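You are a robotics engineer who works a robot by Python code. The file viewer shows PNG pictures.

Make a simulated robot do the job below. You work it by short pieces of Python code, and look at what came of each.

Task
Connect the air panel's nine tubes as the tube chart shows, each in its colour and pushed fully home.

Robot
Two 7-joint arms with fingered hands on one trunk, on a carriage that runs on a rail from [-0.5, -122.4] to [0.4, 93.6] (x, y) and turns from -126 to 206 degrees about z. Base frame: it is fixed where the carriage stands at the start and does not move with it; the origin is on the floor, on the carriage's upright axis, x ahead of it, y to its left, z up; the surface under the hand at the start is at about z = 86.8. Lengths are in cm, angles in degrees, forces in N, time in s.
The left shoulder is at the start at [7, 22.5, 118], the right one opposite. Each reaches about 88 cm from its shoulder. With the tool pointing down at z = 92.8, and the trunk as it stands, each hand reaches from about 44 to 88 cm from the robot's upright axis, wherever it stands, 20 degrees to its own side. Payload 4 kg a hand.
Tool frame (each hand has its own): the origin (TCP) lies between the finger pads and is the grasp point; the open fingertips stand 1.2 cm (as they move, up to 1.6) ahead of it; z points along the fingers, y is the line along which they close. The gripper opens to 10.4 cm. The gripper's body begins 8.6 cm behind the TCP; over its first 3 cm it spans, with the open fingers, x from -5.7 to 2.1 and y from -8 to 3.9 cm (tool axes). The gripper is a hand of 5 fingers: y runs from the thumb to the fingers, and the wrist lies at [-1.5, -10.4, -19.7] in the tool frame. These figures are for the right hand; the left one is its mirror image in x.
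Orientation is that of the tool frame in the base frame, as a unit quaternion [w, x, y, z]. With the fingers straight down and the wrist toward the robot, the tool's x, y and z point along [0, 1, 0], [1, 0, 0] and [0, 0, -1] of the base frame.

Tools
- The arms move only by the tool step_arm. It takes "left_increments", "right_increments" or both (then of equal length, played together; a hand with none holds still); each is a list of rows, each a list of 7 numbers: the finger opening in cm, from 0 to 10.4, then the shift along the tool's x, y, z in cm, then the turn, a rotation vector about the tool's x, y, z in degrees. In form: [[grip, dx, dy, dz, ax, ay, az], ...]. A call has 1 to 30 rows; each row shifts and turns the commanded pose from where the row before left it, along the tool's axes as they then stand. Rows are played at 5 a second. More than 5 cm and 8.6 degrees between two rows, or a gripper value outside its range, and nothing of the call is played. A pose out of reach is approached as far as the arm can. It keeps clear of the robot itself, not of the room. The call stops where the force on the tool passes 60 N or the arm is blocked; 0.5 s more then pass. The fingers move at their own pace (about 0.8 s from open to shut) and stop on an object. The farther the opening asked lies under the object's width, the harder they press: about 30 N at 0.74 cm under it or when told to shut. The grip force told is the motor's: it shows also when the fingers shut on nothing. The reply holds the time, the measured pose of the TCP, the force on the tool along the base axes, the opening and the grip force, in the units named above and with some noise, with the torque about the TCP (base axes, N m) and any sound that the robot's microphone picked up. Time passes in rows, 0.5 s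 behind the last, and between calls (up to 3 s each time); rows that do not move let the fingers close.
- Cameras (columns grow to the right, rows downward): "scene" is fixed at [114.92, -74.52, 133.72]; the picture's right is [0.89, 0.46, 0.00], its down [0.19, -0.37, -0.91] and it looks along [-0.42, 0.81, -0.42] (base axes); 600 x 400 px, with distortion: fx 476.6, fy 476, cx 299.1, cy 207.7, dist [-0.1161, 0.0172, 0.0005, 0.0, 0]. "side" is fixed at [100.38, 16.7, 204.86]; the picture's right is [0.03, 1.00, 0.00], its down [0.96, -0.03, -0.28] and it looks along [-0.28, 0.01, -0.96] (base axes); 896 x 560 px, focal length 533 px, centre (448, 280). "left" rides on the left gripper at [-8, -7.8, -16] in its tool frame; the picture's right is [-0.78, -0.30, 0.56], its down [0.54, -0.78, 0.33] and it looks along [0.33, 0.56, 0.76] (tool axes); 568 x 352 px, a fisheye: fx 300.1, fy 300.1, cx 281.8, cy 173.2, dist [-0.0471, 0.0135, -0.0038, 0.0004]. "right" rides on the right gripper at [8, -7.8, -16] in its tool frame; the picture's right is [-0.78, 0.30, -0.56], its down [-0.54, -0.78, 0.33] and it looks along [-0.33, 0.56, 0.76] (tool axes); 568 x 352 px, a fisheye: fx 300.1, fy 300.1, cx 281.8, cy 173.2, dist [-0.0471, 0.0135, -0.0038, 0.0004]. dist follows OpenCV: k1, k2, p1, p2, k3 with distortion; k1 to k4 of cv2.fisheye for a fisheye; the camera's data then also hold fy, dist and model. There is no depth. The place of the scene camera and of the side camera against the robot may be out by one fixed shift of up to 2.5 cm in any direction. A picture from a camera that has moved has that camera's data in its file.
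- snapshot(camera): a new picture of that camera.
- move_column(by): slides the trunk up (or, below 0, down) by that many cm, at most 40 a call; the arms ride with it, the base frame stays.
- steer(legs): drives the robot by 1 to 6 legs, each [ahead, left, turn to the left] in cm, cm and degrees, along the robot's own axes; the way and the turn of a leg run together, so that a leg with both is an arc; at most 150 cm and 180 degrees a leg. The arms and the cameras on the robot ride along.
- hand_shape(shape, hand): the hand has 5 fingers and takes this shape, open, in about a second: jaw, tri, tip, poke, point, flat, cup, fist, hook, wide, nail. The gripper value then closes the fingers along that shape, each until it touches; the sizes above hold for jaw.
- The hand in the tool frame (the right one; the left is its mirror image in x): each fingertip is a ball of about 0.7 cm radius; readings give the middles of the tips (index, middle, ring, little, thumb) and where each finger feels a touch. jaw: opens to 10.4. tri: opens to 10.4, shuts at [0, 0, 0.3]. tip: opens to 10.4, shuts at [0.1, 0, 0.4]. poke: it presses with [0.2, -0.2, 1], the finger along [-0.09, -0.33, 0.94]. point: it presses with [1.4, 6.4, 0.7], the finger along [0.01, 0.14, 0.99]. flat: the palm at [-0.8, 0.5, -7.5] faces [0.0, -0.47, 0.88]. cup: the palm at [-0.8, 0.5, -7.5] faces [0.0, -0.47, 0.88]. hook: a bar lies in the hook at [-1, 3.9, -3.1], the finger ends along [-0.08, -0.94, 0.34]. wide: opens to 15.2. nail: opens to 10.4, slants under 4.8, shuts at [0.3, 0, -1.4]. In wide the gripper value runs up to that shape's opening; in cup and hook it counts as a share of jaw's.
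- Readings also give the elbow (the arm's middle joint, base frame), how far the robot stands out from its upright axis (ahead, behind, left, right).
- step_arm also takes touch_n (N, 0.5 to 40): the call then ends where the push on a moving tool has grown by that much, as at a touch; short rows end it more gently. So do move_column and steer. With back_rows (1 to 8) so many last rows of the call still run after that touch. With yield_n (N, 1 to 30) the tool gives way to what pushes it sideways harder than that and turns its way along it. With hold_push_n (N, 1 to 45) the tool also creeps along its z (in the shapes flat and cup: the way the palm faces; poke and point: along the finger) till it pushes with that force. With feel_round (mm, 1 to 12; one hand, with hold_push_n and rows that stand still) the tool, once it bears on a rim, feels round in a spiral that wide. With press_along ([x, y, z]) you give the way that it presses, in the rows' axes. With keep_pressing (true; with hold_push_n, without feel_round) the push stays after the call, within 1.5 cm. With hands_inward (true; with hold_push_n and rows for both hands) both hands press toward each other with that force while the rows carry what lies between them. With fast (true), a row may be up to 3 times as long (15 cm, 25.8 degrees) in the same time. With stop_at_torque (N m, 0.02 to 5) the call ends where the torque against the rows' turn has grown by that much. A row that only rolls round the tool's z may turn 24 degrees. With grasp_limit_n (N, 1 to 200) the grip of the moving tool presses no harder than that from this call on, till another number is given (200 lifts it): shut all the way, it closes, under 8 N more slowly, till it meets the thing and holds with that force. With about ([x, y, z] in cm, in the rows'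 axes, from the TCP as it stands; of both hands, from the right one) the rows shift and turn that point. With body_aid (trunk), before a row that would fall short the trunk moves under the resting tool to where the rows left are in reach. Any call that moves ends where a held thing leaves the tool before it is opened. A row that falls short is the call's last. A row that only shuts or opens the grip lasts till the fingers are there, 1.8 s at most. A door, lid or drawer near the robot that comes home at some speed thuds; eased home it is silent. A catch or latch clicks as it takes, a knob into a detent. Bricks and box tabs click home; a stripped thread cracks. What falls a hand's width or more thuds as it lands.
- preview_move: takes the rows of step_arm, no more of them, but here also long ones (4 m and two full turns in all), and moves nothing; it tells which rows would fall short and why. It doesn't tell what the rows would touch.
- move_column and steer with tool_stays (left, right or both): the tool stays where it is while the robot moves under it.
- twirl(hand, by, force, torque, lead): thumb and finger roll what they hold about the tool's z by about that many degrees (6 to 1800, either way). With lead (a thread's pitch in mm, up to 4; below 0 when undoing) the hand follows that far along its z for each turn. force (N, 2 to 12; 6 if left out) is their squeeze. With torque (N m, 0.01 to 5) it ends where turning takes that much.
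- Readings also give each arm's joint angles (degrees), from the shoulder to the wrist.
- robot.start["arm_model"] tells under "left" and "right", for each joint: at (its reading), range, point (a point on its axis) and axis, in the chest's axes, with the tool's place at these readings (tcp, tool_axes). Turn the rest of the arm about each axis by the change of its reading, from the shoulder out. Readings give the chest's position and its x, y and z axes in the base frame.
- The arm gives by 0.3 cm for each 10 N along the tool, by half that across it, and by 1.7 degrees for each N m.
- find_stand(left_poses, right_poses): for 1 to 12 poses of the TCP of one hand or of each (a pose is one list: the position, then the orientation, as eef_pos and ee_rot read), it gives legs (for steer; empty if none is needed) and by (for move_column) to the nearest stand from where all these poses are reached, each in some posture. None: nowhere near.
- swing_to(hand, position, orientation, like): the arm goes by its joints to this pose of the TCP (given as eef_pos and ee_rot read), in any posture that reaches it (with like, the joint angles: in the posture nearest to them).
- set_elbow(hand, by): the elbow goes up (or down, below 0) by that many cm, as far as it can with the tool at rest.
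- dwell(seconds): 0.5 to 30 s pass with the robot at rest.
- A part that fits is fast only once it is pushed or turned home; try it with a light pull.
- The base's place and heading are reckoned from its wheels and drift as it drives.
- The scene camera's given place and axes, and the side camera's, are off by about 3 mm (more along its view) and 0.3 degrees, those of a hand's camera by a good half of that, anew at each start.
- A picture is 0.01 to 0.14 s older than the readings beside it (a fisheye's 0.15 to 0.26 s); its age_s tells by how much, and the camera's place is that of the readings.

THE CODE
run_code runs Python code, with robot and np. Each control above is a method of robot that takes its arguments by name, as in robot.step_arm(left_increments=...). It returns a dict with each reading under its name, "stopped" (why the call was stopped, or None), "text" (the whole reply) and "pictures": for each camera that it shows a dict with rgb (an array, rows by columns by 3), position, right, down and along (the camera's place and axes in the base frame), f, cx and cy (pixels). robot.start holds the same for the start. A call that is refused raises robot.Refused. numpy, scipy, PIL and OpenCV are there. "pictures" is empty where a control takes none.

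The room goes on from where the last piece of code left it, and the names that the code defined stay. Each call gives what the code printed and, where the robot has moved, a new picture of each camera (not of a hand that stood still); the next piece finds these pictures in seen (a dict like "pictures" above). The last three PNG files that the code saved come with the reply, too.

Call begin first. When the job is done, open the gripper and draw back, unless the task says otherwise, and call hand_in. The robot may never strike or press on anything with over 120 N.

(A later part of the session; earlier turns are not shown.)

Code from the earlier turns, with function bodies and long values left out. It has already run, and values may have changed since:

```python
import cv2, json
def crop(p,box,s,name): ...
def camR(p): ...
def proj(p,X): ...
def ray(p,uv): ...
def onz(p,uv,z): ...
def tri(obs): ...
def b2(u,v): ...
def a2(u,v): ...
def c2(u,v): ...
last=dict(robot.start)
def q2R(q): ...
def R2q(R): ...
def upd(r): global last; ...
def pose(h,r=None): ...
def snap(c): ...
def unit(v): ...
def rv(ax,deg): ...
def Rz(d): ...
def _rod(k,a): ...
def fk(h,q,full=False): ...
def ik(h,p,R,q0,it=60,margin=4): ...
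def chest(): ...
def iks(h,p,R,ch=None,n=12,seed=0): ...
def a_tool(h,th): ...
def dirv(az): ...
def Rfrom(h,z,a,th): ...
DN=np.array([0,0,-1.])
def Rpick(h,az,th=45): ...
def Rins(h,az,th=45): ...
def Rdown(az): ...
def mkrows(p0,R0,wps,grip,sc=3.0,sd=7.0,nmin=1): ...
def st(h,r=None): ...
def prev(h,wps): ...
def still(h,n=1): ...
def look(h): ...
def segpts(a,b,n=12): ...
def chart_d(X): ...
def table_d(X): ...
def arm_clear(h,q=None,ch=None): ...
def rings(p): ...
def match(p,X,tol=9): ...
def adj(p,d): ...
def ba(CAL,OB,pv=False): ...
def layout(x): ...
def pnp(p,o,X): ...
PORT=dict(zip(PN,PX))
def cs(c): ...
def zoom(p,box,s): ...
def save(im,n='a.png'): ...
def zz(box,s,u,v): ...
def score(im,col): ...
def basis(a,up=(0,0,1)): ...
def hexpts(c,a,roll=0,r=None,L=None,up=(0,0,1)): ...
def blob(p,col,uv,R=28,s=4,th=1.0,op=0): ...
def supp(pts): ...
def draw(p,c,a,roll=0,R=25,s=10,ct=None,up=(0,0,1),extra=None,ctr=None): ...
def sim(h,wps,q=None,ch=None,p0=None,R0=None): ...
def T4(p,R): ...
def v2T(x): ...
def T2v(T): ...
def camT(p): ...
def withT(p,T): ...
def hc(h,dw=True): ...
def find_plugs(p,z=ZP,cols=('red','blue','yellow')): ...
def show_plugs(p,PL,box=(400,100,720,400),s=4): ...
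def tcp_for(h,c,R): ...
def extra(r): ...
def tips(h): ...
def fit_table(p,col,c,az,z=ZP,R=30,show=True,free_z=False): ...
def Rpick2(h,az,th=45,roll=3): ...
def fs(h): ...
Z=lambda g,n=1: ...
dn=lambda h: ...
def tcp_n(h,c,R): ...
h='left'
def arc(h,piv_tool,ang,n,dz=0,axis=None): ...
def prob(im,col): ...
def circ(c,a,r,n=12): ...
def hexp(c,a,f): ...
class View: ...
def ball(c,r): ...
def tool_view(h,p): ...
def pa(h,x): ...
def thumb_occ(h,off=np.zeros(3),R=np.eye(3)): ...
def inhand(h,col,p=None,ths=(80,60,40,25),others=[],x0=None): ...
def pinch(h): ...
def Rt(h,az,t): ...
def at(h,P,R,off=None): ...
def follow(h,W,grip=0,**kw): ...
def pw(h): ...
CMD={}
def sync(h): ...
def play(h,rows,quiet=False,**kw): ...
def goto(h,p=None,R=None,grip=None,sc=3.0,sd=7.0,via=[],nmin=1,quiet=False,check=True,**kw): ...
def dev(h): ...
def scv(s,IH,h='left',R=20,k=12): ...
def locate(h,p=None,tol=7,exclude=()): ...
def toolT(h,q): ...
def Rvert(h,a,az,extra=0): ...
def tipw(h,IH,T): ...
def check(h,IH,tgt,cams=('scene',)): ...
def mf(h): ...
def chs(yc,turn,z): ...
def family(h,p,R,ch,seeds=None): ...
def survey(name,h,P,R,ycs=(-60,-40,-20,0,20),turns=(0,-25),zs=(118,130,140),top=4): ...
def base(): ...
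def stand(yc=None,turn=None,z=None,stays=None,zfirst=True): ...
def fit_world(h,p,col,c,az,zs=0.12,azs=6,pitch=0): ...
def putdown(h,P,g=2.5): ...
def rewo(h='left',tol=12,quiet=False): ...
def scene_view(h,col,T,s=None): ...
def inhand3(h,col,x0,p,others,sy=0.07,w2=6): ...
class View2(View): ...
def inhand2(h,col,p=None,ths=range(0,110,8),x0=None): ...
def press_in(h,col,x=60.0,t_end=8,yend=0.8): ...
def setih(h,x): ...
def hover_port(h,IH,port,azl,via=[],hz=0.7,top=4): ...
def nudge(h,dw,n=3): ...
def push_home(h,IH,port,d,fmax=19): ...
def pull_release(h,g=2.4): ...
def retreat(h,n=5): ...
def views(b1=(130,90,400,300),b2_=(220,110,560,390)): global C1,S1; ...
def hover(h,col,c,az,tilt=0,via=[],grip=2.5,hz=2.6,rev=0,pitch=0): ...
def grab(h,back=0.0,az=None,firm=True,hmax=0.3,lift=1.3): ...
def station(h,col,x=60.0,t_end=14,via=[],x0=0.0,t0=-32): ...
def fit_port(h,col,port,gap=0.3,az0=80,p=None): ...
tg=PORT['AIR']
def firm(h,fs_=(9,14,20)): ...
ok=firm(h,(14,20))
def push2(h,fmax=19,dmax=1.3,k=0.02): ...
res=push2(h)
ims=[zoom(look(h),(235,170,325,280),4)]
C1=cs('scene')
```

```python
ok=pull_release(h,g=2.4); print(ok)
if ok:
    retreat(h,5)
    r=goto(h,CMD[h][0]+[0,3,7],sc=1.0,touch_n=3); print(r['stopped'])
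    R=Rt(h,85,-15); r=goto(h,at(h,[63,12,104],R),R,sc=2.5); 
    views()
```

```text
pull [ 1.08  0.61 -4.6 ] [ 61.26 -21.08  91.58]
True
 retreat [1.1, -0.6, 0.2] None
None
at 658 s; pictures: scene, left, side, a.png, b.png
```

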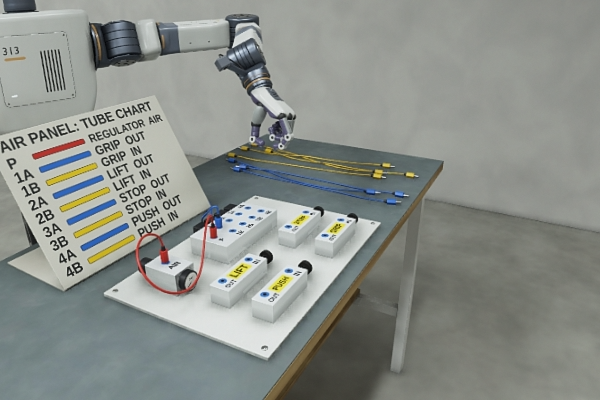

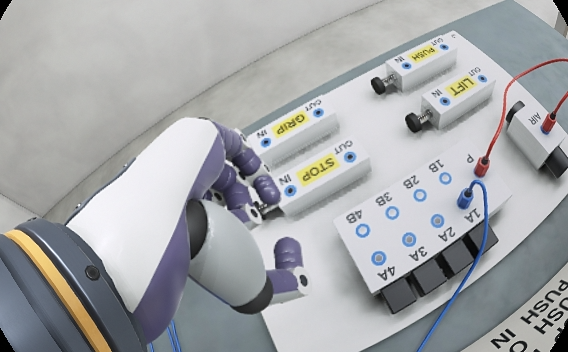

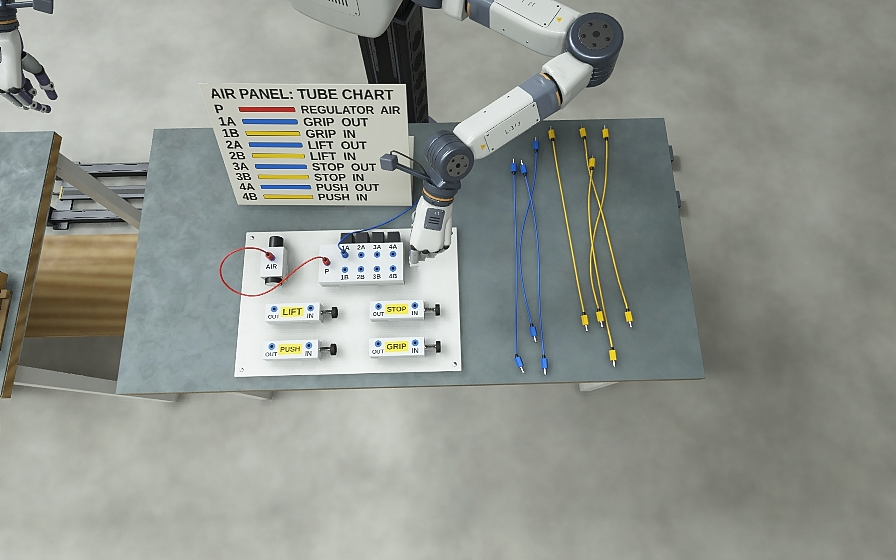

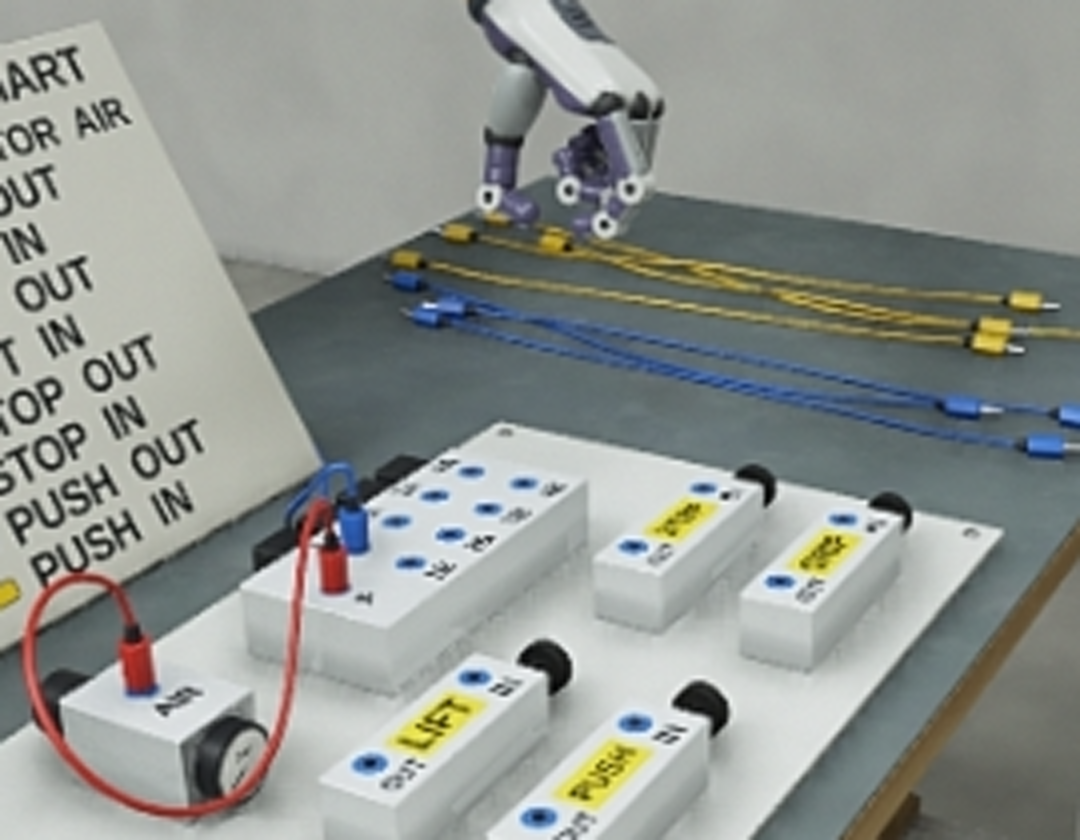

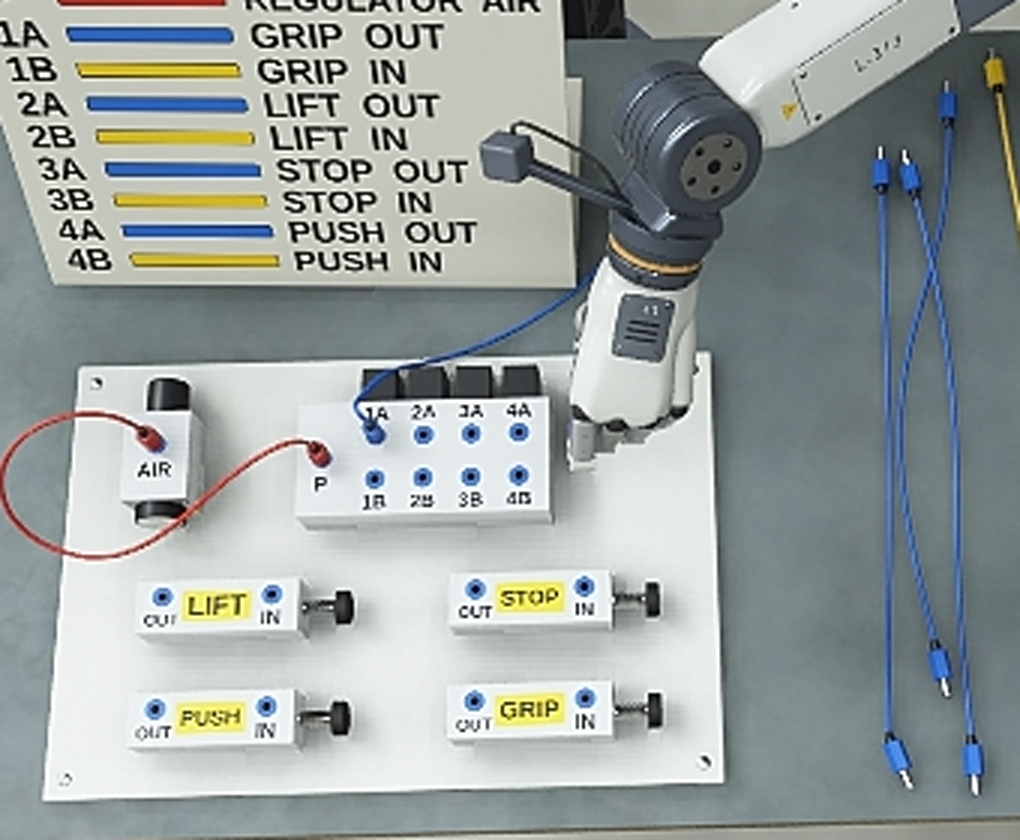

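```python
def avg(cam,n=6):
    ps=[cs(cam) for i in range(n)]; p=dict(ps[0]); p['rgb']=np.mean([q['rgb'].astype(float) for q in ps],0).astype(np.uint8); return p
Ca=avg('scene')
ims=[]
for k in('AIR','P','1A'):
    u=proj(Ca,PORT[k]+[0,0,1])[0]; ims.append(zoom(Ca,(u[0]-14,u[1]-16,u[0]+14,u[1]+16),14))
q=hc(h); ims2=[]
for k in('AIR','P','1A'):
    u=proj(q,PORT[k]+[0,0,1])[0]; ims2.append(zoom(q,(int(u[0])-14,int(u[1])-16,int(u[0])+14,int(u[1])+16),14))
save(np.vstack([np.hstack(ims),np.hstack(ims2)]))
```

```text
at 658 s; pictures: scene, side, a.png
```

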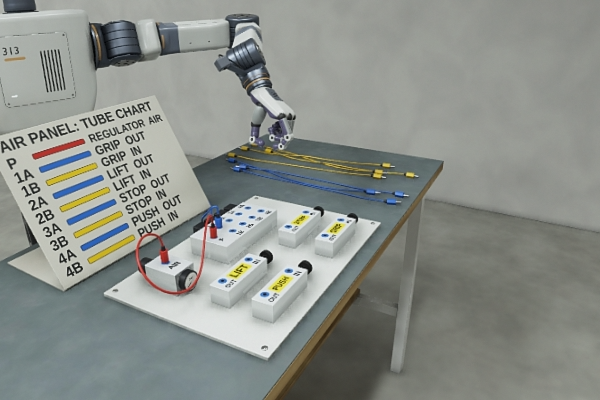

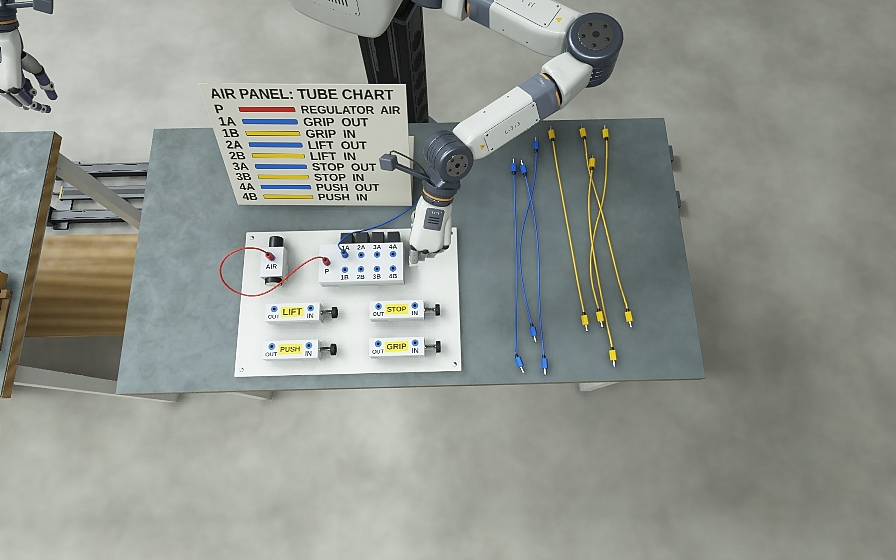

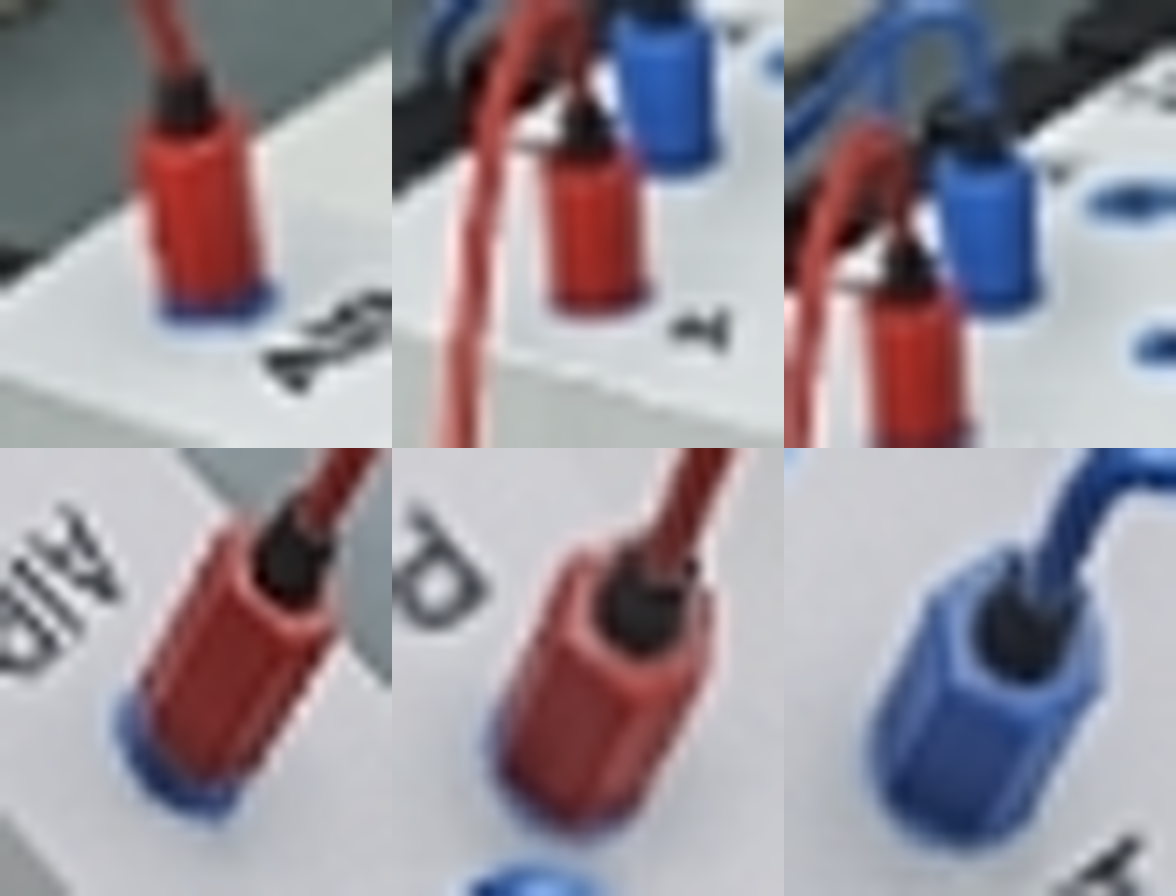

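```python
OFF2=np.array([-0.25,-0.2,-1.42])
def regrip(h,port,az,t=-24,hgt=1.8,via=[],far=True):
    tg=PORT[port]; R=Rt(h,az,t); p=at(h,tg+[0,0,hgt],R,OFF2)
    if far:
        goto(h,p-R[:,2]*5,R,via=list(via)+[(p-R[:,2]*5+dirv(az)*3+[0,0,6],R)],grip=2.6,sc=2); 
        r=goto(h,p-R[:,2]*1.5,R,sc=0.6,touch_n=3)
        if r['stopped']: raise RuntimeError('touched')
    rewo(h); p=at(h,tg+[0,0,hgt],R,OFF2)
    r=goto(h,p,R,sc=0.3,sd=3,touch_n=3)
    if r['stopped']: raise RuntimeError('touched')
    ims=[zoom(look(h),(235,170,325,280),4)]
    play(h,Z(0,6),grasp_limit_n=5,quiet=True); print(' shut',mf(h),last[h+'_grip_width'],last.get(h+'_touch'))
    ims.append(zoom(look(h),(235,170,325,280),4)); ok=firm(h); ims.append(zoom(look(h),(235,170,325,280),4))
    return ok,ims
def scrop(port,gap=0.0):
    tg=PORT[port]; C=cs('scene'); u=proj(C,tg+[0,0,1.2])[0]; return zoom(C,(int(u[0])-16,int(u[1])-20,int(u[0])+16,int(u[1])+20),11)
ok,ims=regrip(h,'AIR',75); ims.append(scrop('AIR')); print(ok,pose(h)[0])
if ok:
    play(h,Z(0,3),grasp_limit_n=25,quiet=True); res=push2(h); print(res,pose(h)[0]); ims.append(scrop('AIR'))
save(np.hstack(ims))
```

```text
rewo n 3 e 0.07 d [0.16 0.03 0.06] dev [ 0.02 -0.18 -0.06] WO [ 0.04  0.23 -0.35]
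 shut [-0.75  0.68  0.94] 0.75 [[-0.09, 0.48, -1.01], None, None, None, [-0.33, -0.8, -1.43]]
  9 [-0.05  1.64  0.85] 0.68 [[-0.19, 0.52, -0.95], None, None, None, [-0.28, -0.81, -1.19]] [-0.48, 1.06, -1.38] [-0.31, -1.41, -1.53]
  14 [ 1.17 -0.14  0.49] 0.67 [[-0.11, 0.41, -0.9], None, None, None, [-0.22, -0.92, -1.23]] [-0.4, 0.95, -1.27] [-0.46, -1.44, -1.5]
  20 [-0.11 -0.55  0.36] 0.67 [[-0.04, 0.4, -0.83], None, None, None, [-0.07, -0.93, -1.04]] [-0.4, 0.95, -1.27] [-0.3, -1.37, -1.59]
True [ 61.32 -21.23  91.59]
 0 dep 0.01 F [-1.15 -0.31  3.54] tq 0.05 w 0.65
 1 dep 0.03 F [-0.92  0.15  6.14] tq 0.04 w 0.66
 2 dep 0.15 F [-0.66  0.91  8.58] tq 0.04 w 0.68
 3 dep 0.22 F [-0.75  1.28  9.09] tq 0.01 w 0.72
 4 dep 0.42 F [-0.71  1.38  9.44] tq 0.02 w 0.72
 5 dep 0.44 F [-0.83  1.78 11.87] tq 0.05 w 0.67
 6 dep 0.45 F [ 0.18  0.47 13.  ] tq 0.03 w 0.71
 7 dep 0.57 F [ 0.14  0.63 15.55] tq 0.09 w 0.76
 8 dep 0.60 F [-1.3   0.42 19.13] tq 0.10 w 0.79
nosnap [ 61.21 -21.01  90.99]
at 688 s; pictures: scene, left, side, a.png
```

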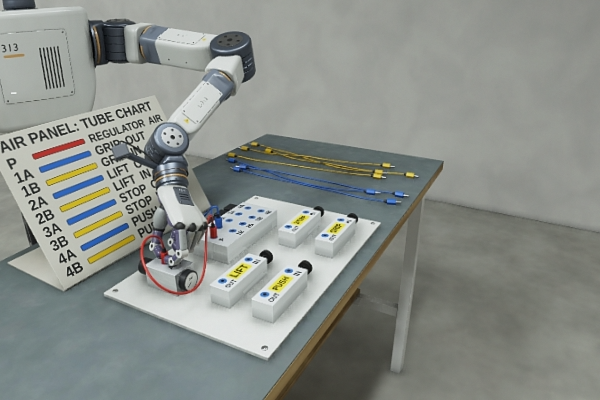

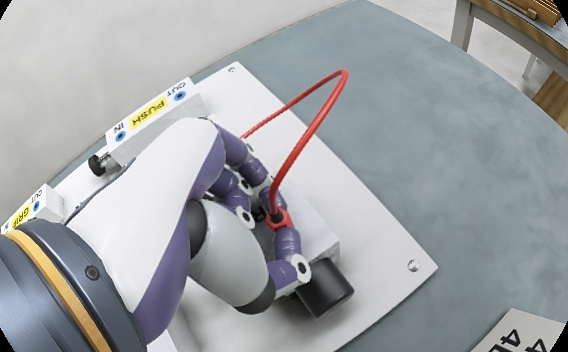

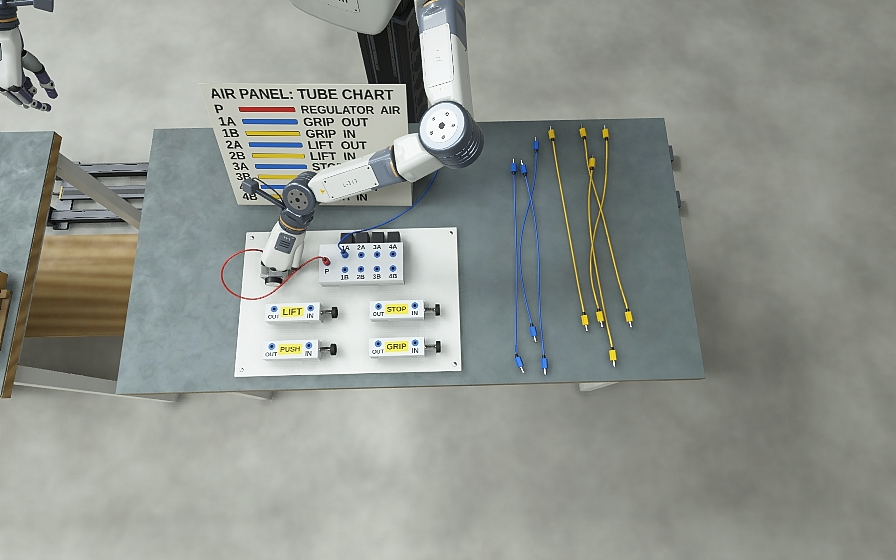

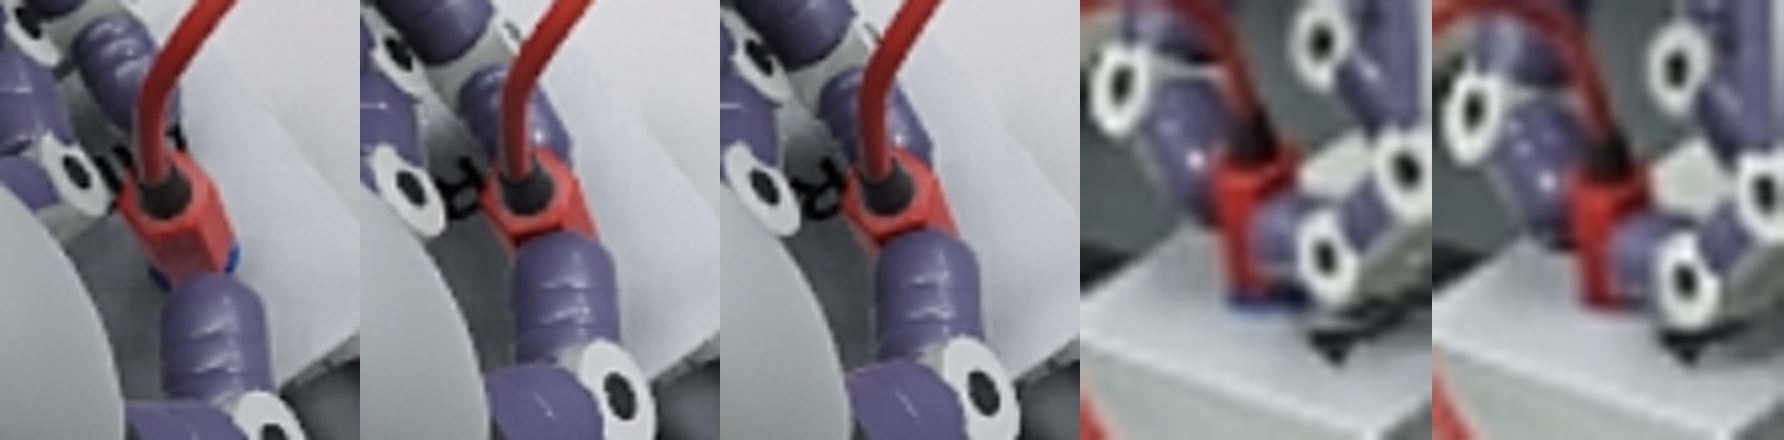

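```python
z0=pose(h)[0][2]; ims=[]
for i in range(12):
    F,s_=nudge(h,[0,0,0.14]); print(i,round(pose(h)[0][2]-z0,2),F,last[h+'_grip_width'],s_)
    if i%2==1 or F[2]<0.5: ims.append(scrop('AIR'))
    if F[2]<0.5: break
save(np.hstack(ims))
```

```text
0 -0.01 [-1.42  0.94 17.07] 0.79 False
1 0.0 [-0.82  0.01 14.55] 0.75 False
2 0.01 [ 0.16 -0.16 12.91] 0.74 False
3 0.01 [-0.95 -0.31 11.18] 0.74 False
4 0.02 [ 0.03 -0.72  8.82] 0.7 False
5 0.02 [ 0.81 -0.9   8.91] 0.7 False
6 0.03 [ 0.76 -1.47  5.51] 0.66 False
7 0.04 [ 1.28 -1.48  3.81] 0.67 False
8 0.05 [-0.29 -0.11  2.91] 0.61 False
9 0.07 [ 0.11 -0.15  0.5 ] 0.58 False
10 0.11 [ 0.94 -1.69 -0.46] 0.52 False
at 698 s; pictures: scene, side
```

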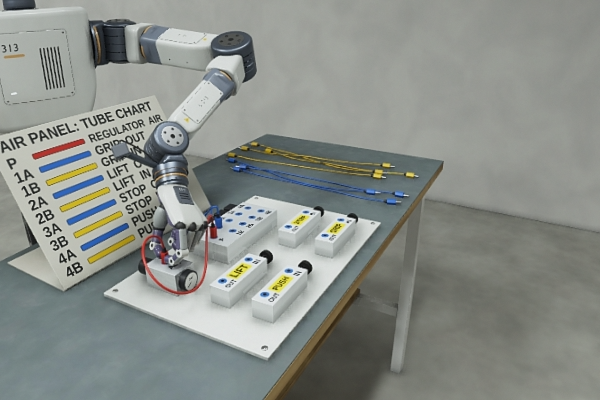

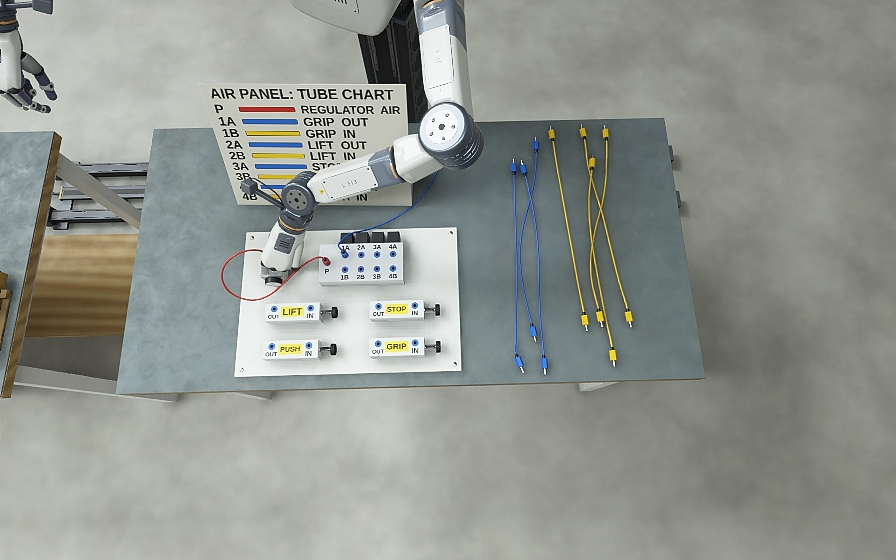

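```python
ims=[scrop('AIR')]
for i in range(8):
    F,s_=nudge(h,[0,0,0.08],n=4); print(i,round(pose(h)[0][2]-z0,2),F,last[h+'_grip_width'],s_)
    if F[2]<-4.5 or pose(h)[0][2]-z0>0.4: break
ims.append(scrop('AIR'))
save(np.hstack(ims))
```

```text
0 0.14 [ 0.87 -2.04  0.22] 0.49 False
1 0.16 [0.98 0.45 0.14] 0.48 False
2 0.39 [ 0.48 -0.72 -1.25] 0.4 False
3 0.41 [ 0.83 -1.82 -2.89] 0.4 False
at 703 s; pictures: scene, left, side, a.png
```

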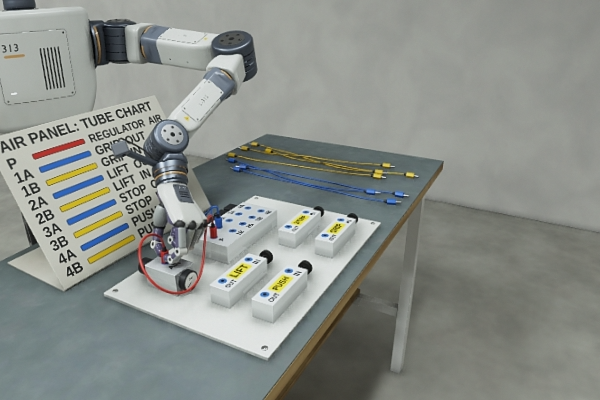

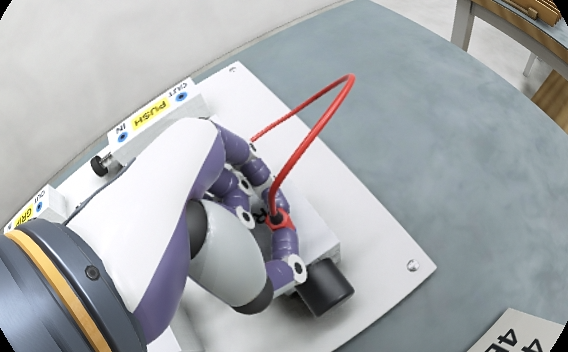

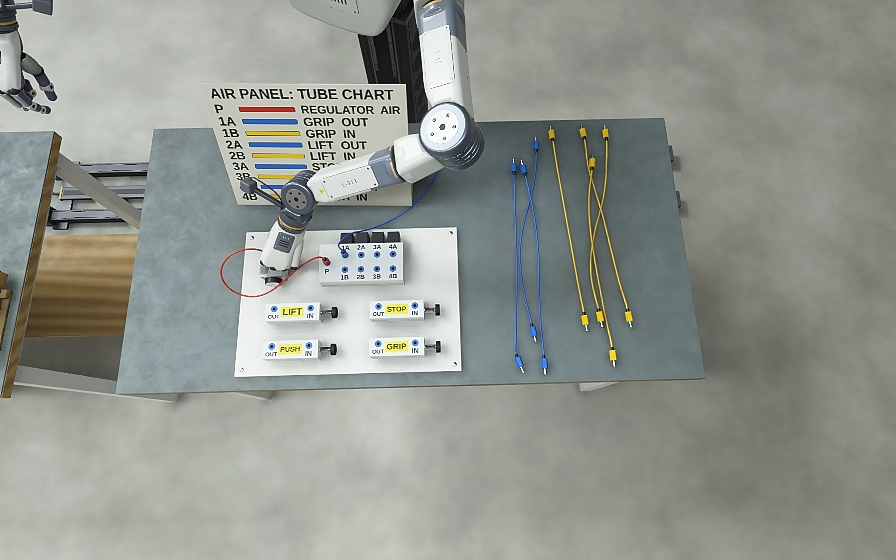

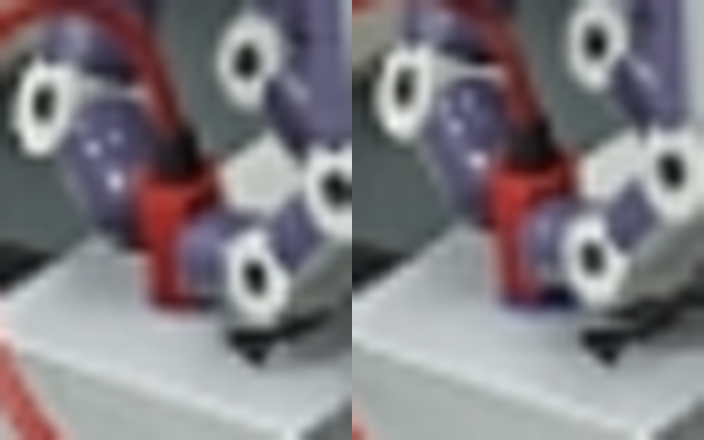

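```python
F,_=nudge(h,[0,0,-0.15]); play(h,Z(2.6,3),quiet=True); sync(h); im0=scrop('AIR')
ok,ims=regrip(h,'AIR',75,far=False); print(ok,pose(h)[0])
if ok:
    play(h,Z(0,3),grasp_limit_n=25,quiet=True); z0=pose(h)[0][2]; ims=[im0,ims[-1],scrop('AIR')]
    p0,R0=CMD[h]; r=play(h,mkrows(p0,R0,[(p0+[0,0,-1.5],R0)],0,0.3,7)+Z(0,3)); print(r['text'])
    print(z0-pose(h)[0][2]); ims.append(scrop('AIR')); ims.append(zoom(look(h),(235,170,325,280),4))
save(np.hstack(ims))
```

```text
rewo n 3 e 0.04 d [-0.08 -0.17  0.1 ] dev [-0.01  0.01  0.  ] WO [-0.04  0.05 -0.25]
 shut [0.28 0.74 0.98] 0.77 [[-0.12, 0.26, -1.01], None, None, None, [-0.25, -1.04, -1.32]]
  9 [-0.46  1.96  1.89] 0.5 [[-0.16, 0.42, -0.9], None, None, None, [-0.3, -0.88, -1.06]] [-0.37, 0.97, -1.18] [-0.33, -1.59, -1.51]
  14 [-0.42  2.92  1.66] 0.44 [[-0.28, 0.38, -0.97], None, None, None, [-0.31, -0.91, -1.07]] [-0.46, 0.86, -1.2] [-0.4, -1.48, -1.54]
  20 [ 1.85 -2.38  0.4 ] 0.42 [[0.03, 0.42, -0.82], None, None, None, [-0.23, -0.99, -1.04]] [-0.21, 0.87, -1.12] [-0.35, -1.36, -1.43]
True [ 61.29 -21.04  91.49]
time: 722.1
left_eef_pos: [61.26, -21.06, 91.29]
left_ee_rot: [0.132, 0.777, 0.593, -0.166]
left_ft_force: [-2.3, 4.4, 20.3]
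left_mean force: [-3.19, 4.62, 19.18]
left_wrist_torque: [0.01, 0.01, -0.06]
left_grip_width: 0.59
left_gripper_force: 25.3
left_shape: nail
left_fingertips: [[-0.4, 0.91, -1.29], [0.83, -0.24, -5.78], [2.43, -0.46, -6.48], [3.64, -0.45, -7.04], [-0.53, -1.53, -1.44]]
left_touch: [[-0.1, 0.45, -0.79], -, -, -, [-0.17, -0.91, -0.89]]
left_joint angles: [84.3, 32.0, -110.4, 90.5, 39.7, -40.7, 106.6]
left_elbow: [49.38, 19.66, 120.95]
right_eef_pos: [37.36, -55.85, 118.05]
right_ee_rot: [0.001, 0.793, 0.61, 0.002]
right_ft_force: [0.5, -0.4, -0.1]
right_mean force: [0.25, 0.03, 0.19]
right_wrist_torque: [0.01, -0.02, -0.03]
right_grip_width: 1.0
right_gripper_force: 0.1
right_shape: tip
right_fingertips: [[-0.05, 1.35, 0.45], [-0.87, -0.47, -4.68], [-2.43, -0.62, -5.56], [-3.71, -0.72, -6.17], [0.03, -1.4, 0.3]]
right_joint angles: [92.1, 67.2, -70.6, 99.9, -99.6, 76.5, -157.3]
right_elbow: [-2.63, -57.55, 125.87]
left joints allow a turn about the tool's z of: [130.0, -130.0]
trunk travel left (down, up): [-74.2, 19.8]
robot x, y, heading: [0.11, 0.05, -25.1]
stands out: [71.9, 59.8, 110.2, 136.5]
chest position: [-0.34, 0.06, 124.71]
chest axes: [[0.9065, -0.4223, 0.0033], [0.4223, 0.9065, -0.0001], [-0.0029, 0.0015, 1.0]]
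0.19999999999998863
at 723 s; pictures: scene, right, left, side, a.png
```

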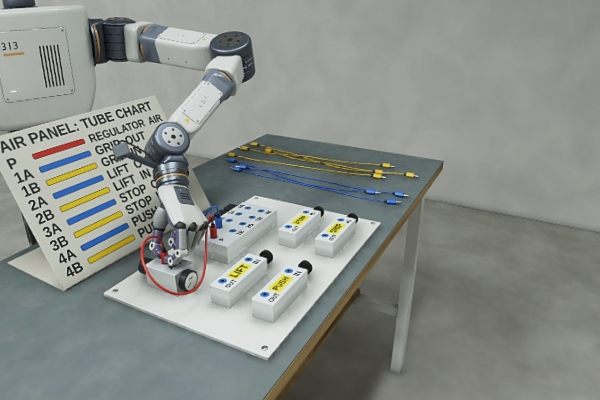

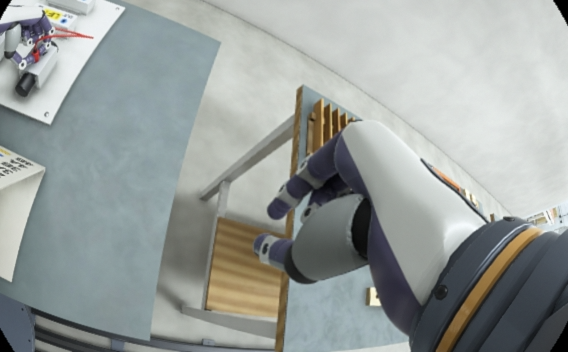

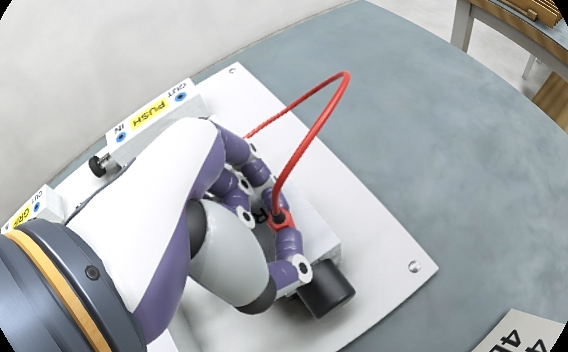

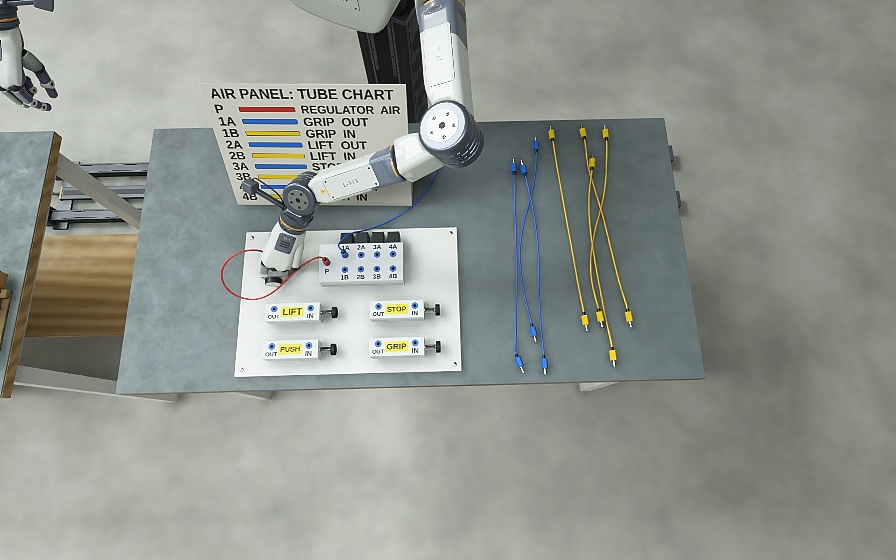

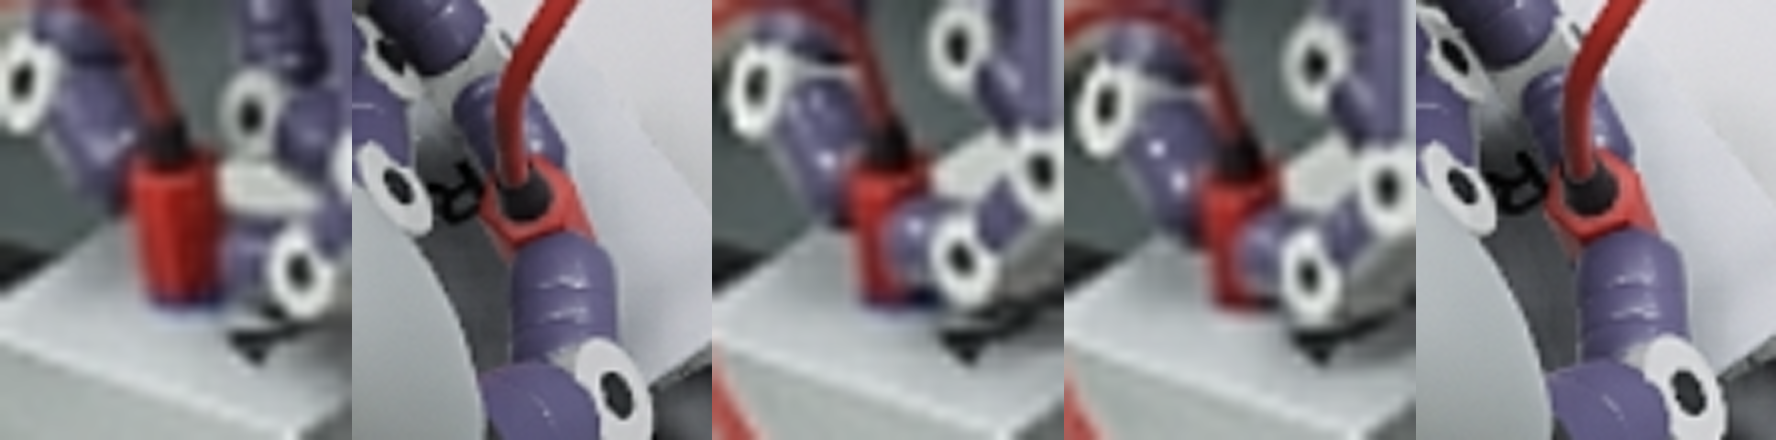

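```python
F=mf(h); z1=pose(h)[0][2]
for i in range(8):
    F,s_=nudge(h,np.r_[np.clip(0.03*F[:2],-.1,.1),-0.16]); w=last[h+'_grip_width']; print(i,round(z1-pose(h)[0][2],2),F,w,last[h+'_wrist_torque'],s_,last.get(h+'_touch'))
    if F[2]>30 or w<0.3 or s_: break
save(np.hstack([scrop('AIR'),zoom(look(h),(235,170,325,280),4)]))
```

```text
0 0.03 [-1.18  2.93 20.26] 0.61 [0.03, 0.0, -0.03] False [[-0.13, 0.42, -0.84], None, None, None, [-0.27, -0.93, -0.94]]
1 0.23 [-0.95  0.97 22.15] 0.69 [0.03, -0.01, -0.03] False [[-0.18, 0.43, -0.82], None, None, None, [-0.26, -0.9, -0.88]]
2 0.26 [ 0.18  1.4  24.32] 0.74 [0.03, 0.03, -0.05] False [[-0.11, 0.45, -0.89], None, None, None, [-0.23, -0.88, -0.95]]
3 0.29 [ 0.06  1.64 25.22] 0.76 [0.06, 0.02, -0.02] False [[-0.03, 0.36, -0.85], None, None, None, [-0.3, -0.85, -1.03]]
4 0.5 [ 0.48  0.5  25.93] 0.78 [0.04, -0.02, -0.03] False [[-0.16, 0.39, -0.95], None, None, None, [-0.33, -0.83, -0.96]]
5 0.52 [ 0.9   0.18 25.92] 0.78 [0.01, 0.04, -0.04] False [[-0.2, 0.43, -0.89], None, None, None, [-0.48, -0.85, -0.99]]
6 0.66 [-0.13  0.01 25.97] 0.78 [0.04, -0.03, -0.05] False [[-0.18, 0.37, -0.94], None, None, None, [-0.39, -0.92, -1.03]]
7 0.81 [ 0.08 -0.09 27.03] 0.79 [0.06, -0.02, -0.04] False [[-0.23, 0.37, -0.95], None, None, None, [-0.45, -0.93, -1.01]]
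at 731 s; pictures: scene, left, side, a.png
```

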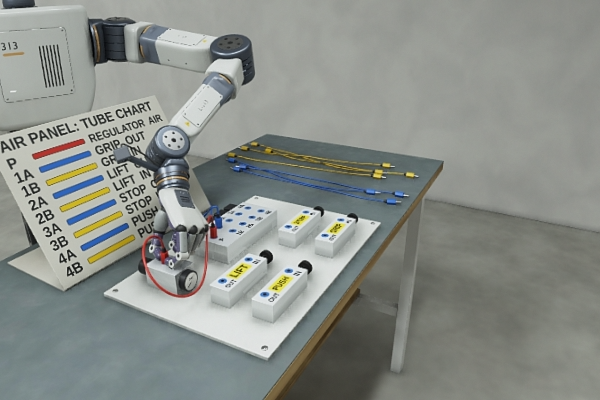

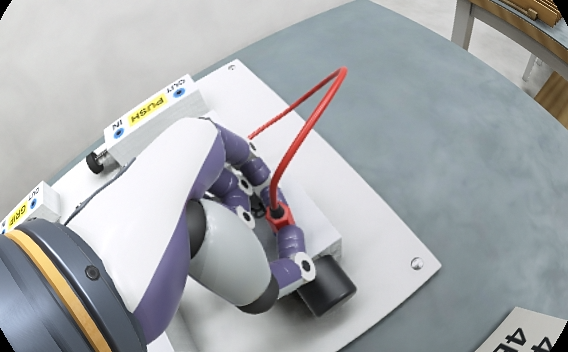

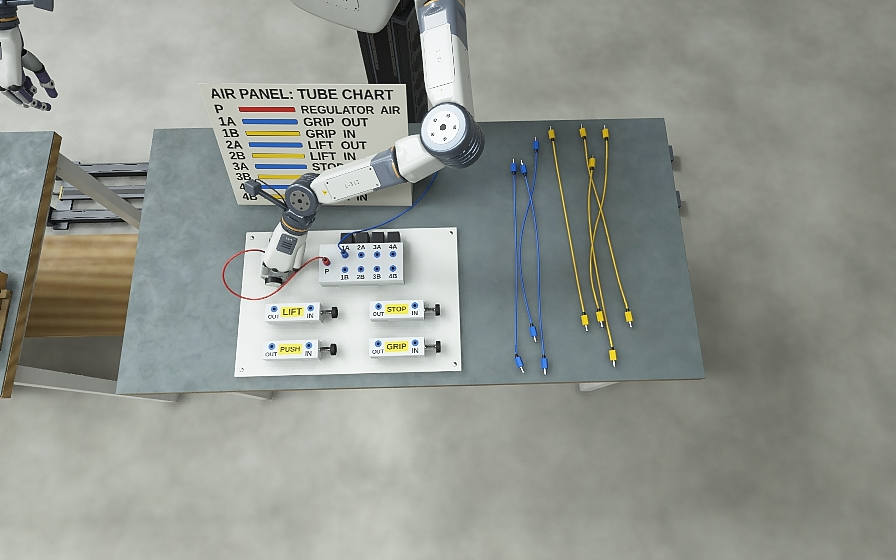

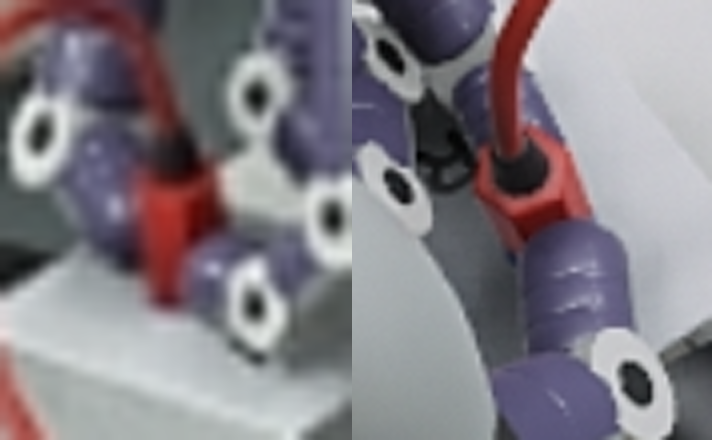

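```python
def unload(h,to=3.5):
    F=mf(h)
    for i in range(10):
        if F[2]<to+0.7: break
        F,_=nudge(h,np.r_[np.clip(0.02*F[:2],-.06,.06),float(np.clip((F[2]-to)/16,0.08,0.7))])
    return F
F=unload(h); print(F,pose(h)[0]); ims=[scrop('AIR')]
play(h,Z(2.6,3),quiet=True); print(mf(h),last.get(h+'_touch')); sync(h); ims.append(scrop('AIR'))
retreat(h,3); ims.append(scrop('AIR'))
upd(robot.dwell(seconds=15)); ims.append(scrop('AIR')); ims.append(zoom(look(h),(235,170,325,280),4))
save(np.hstack(ims))
```

```text
[ 1.49 -2.25  3.6 ] [ 61.36 -20.96  90.72]
[ 0.2  -0.04  0.1 ] None
 retreat [-0.1, 0.4, 0.5] None
at 757 s; pictures: scene, right, left, side, a.png
```

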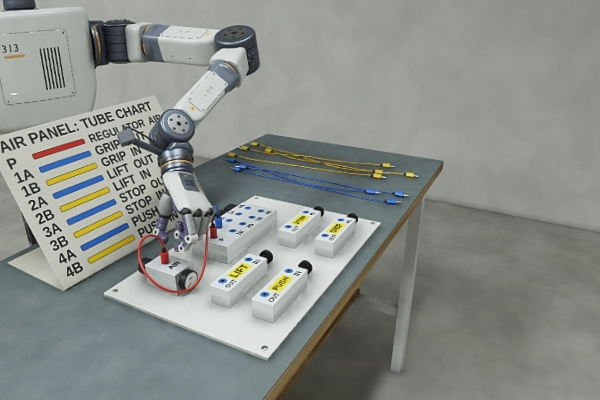

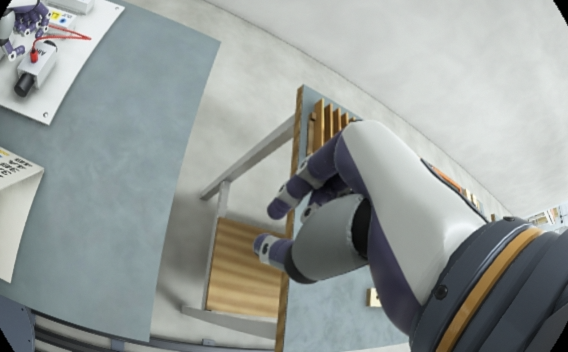

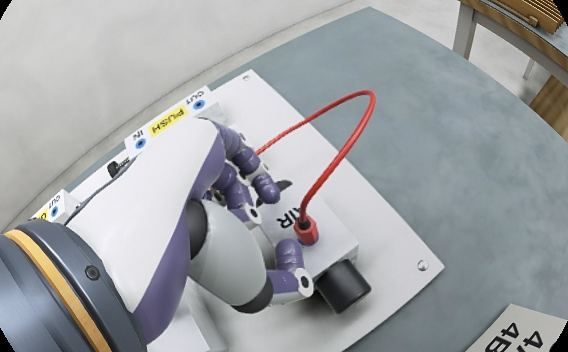

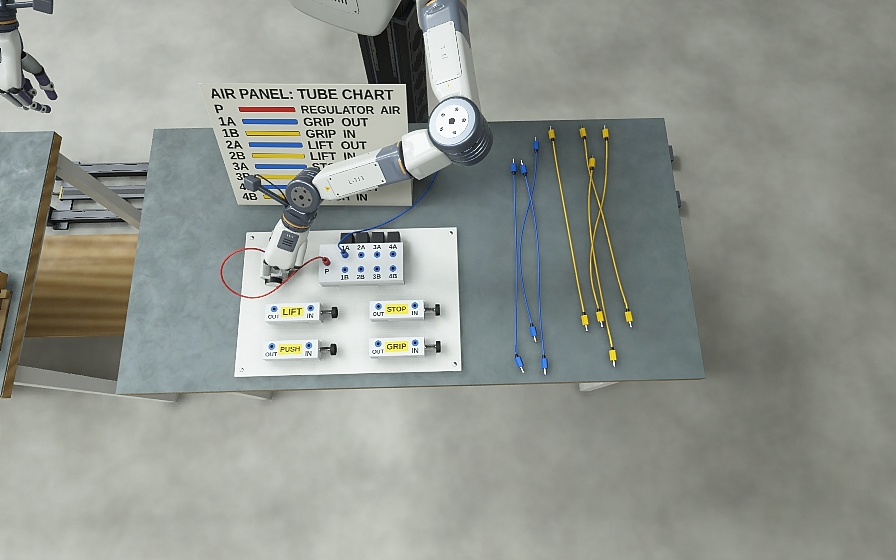

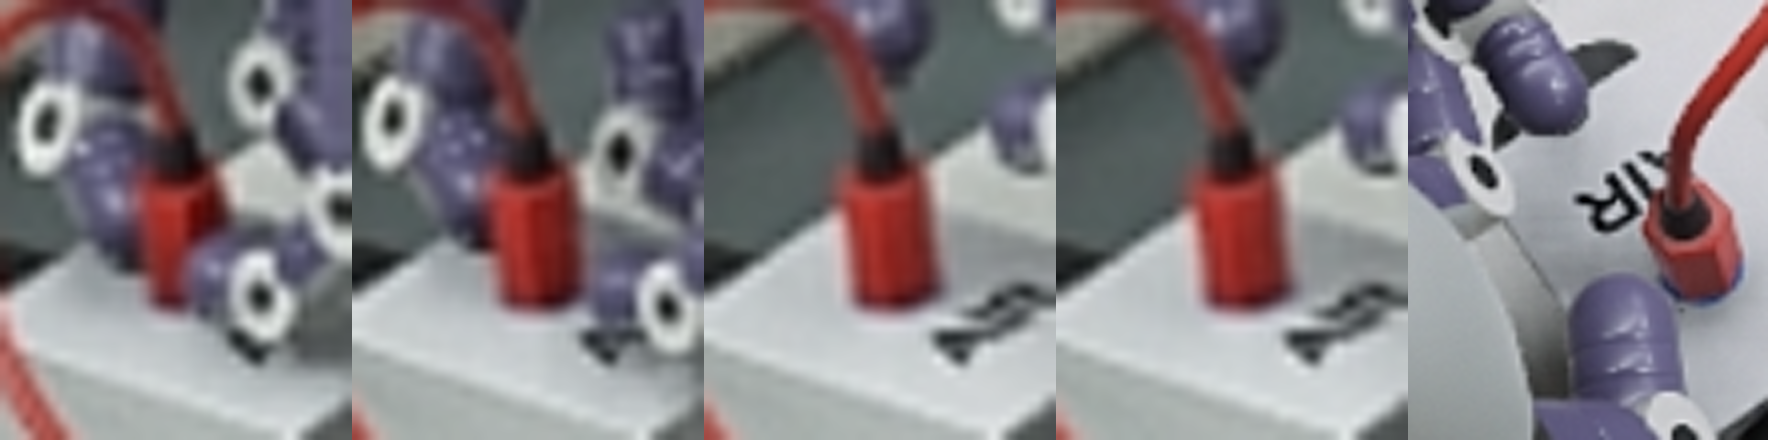

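```python
tg=PORT['AIR']; R=Rt(h,72,-24); p=at(h,tg+[0,0,1.5],R,OFF2); goto(h,p-R[:,2]*1.2,R,sc=0.6)
ok,ims=regrip(h,'AIR',72,hgt=1.45,far=False); print(ok,pose(h)[0])
ims=[ims[-1],scrop('AIR')]
if ok:
    z0=pose(h)[0][2]
    for i in range(14):
        F,s_=nudge(h,np.r_[np.clip(0.02*F[:2],-.05,.05),0.1],n=4); print(i,round(pose(h)[0][2]-z0,2),F,last[h+'_grip_width'],s_)
        if i==4: ims.append(scrop('AIR'))
        if F[2]<-7.5 or pose(h)[0][2]-z0>0.7 or last[h+'_grip_width']<0.3: break
    ims.append(scrop('AIR')); ims.append(zoom(look(h),(235,170,325,280),4))
save(np.hstack(ims))
```

```text
rewo: only 2
 shut [-0.97  0.87  0.56] 0.65 [[-0.28, 0.36, -1.07], None, None, None, [-0.32, -0.76, -1.42]]
  9 [-0.28 -0.61  1.13] 0.61 [[0.02, 0.37, -0.86], None, None, None, [-0.24, -0.95, -1.22]] [-0.3, 0.87, -1.28] [-0.26, -1.41, -1.49]
  14 [-0.02 -0.21  1.02] 0.6 [[0.03, 0.41, -0.87], None, None, None, [-0.19, -0.93, -1.14]] [-0.3, 0.87, -1.28] [-0.26, -1.41, -1.49]
  20 [-0.18 -0.36  1.39] 0.53 [[-0.03, 0.41, -0.81], None, None, None, [-0.12, -0.94, -0.96]] [-0.33, 0.85, -1.18] [-0.15, -1.4, -1.39]
True [ 61.14 -21.09  91.04]
0 0.01 [ 0.17 -0.38  0.41] 0.51 False
1 0.08 [-0.74  2.01 -1.89] 0.48 False
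2 0.11 [-0.31  0.82 -4.46] 0.42 False
3 0.11 [-1.12  1.38 -7.08] 0.36 False
4 0.14 [ 0.47  0.58 -7.34] 0.36 False
5 0.29 [-0.02 -0.34 -8.89] 0.37 False
at 776 s; pictures: scene, left, side, a.png
```

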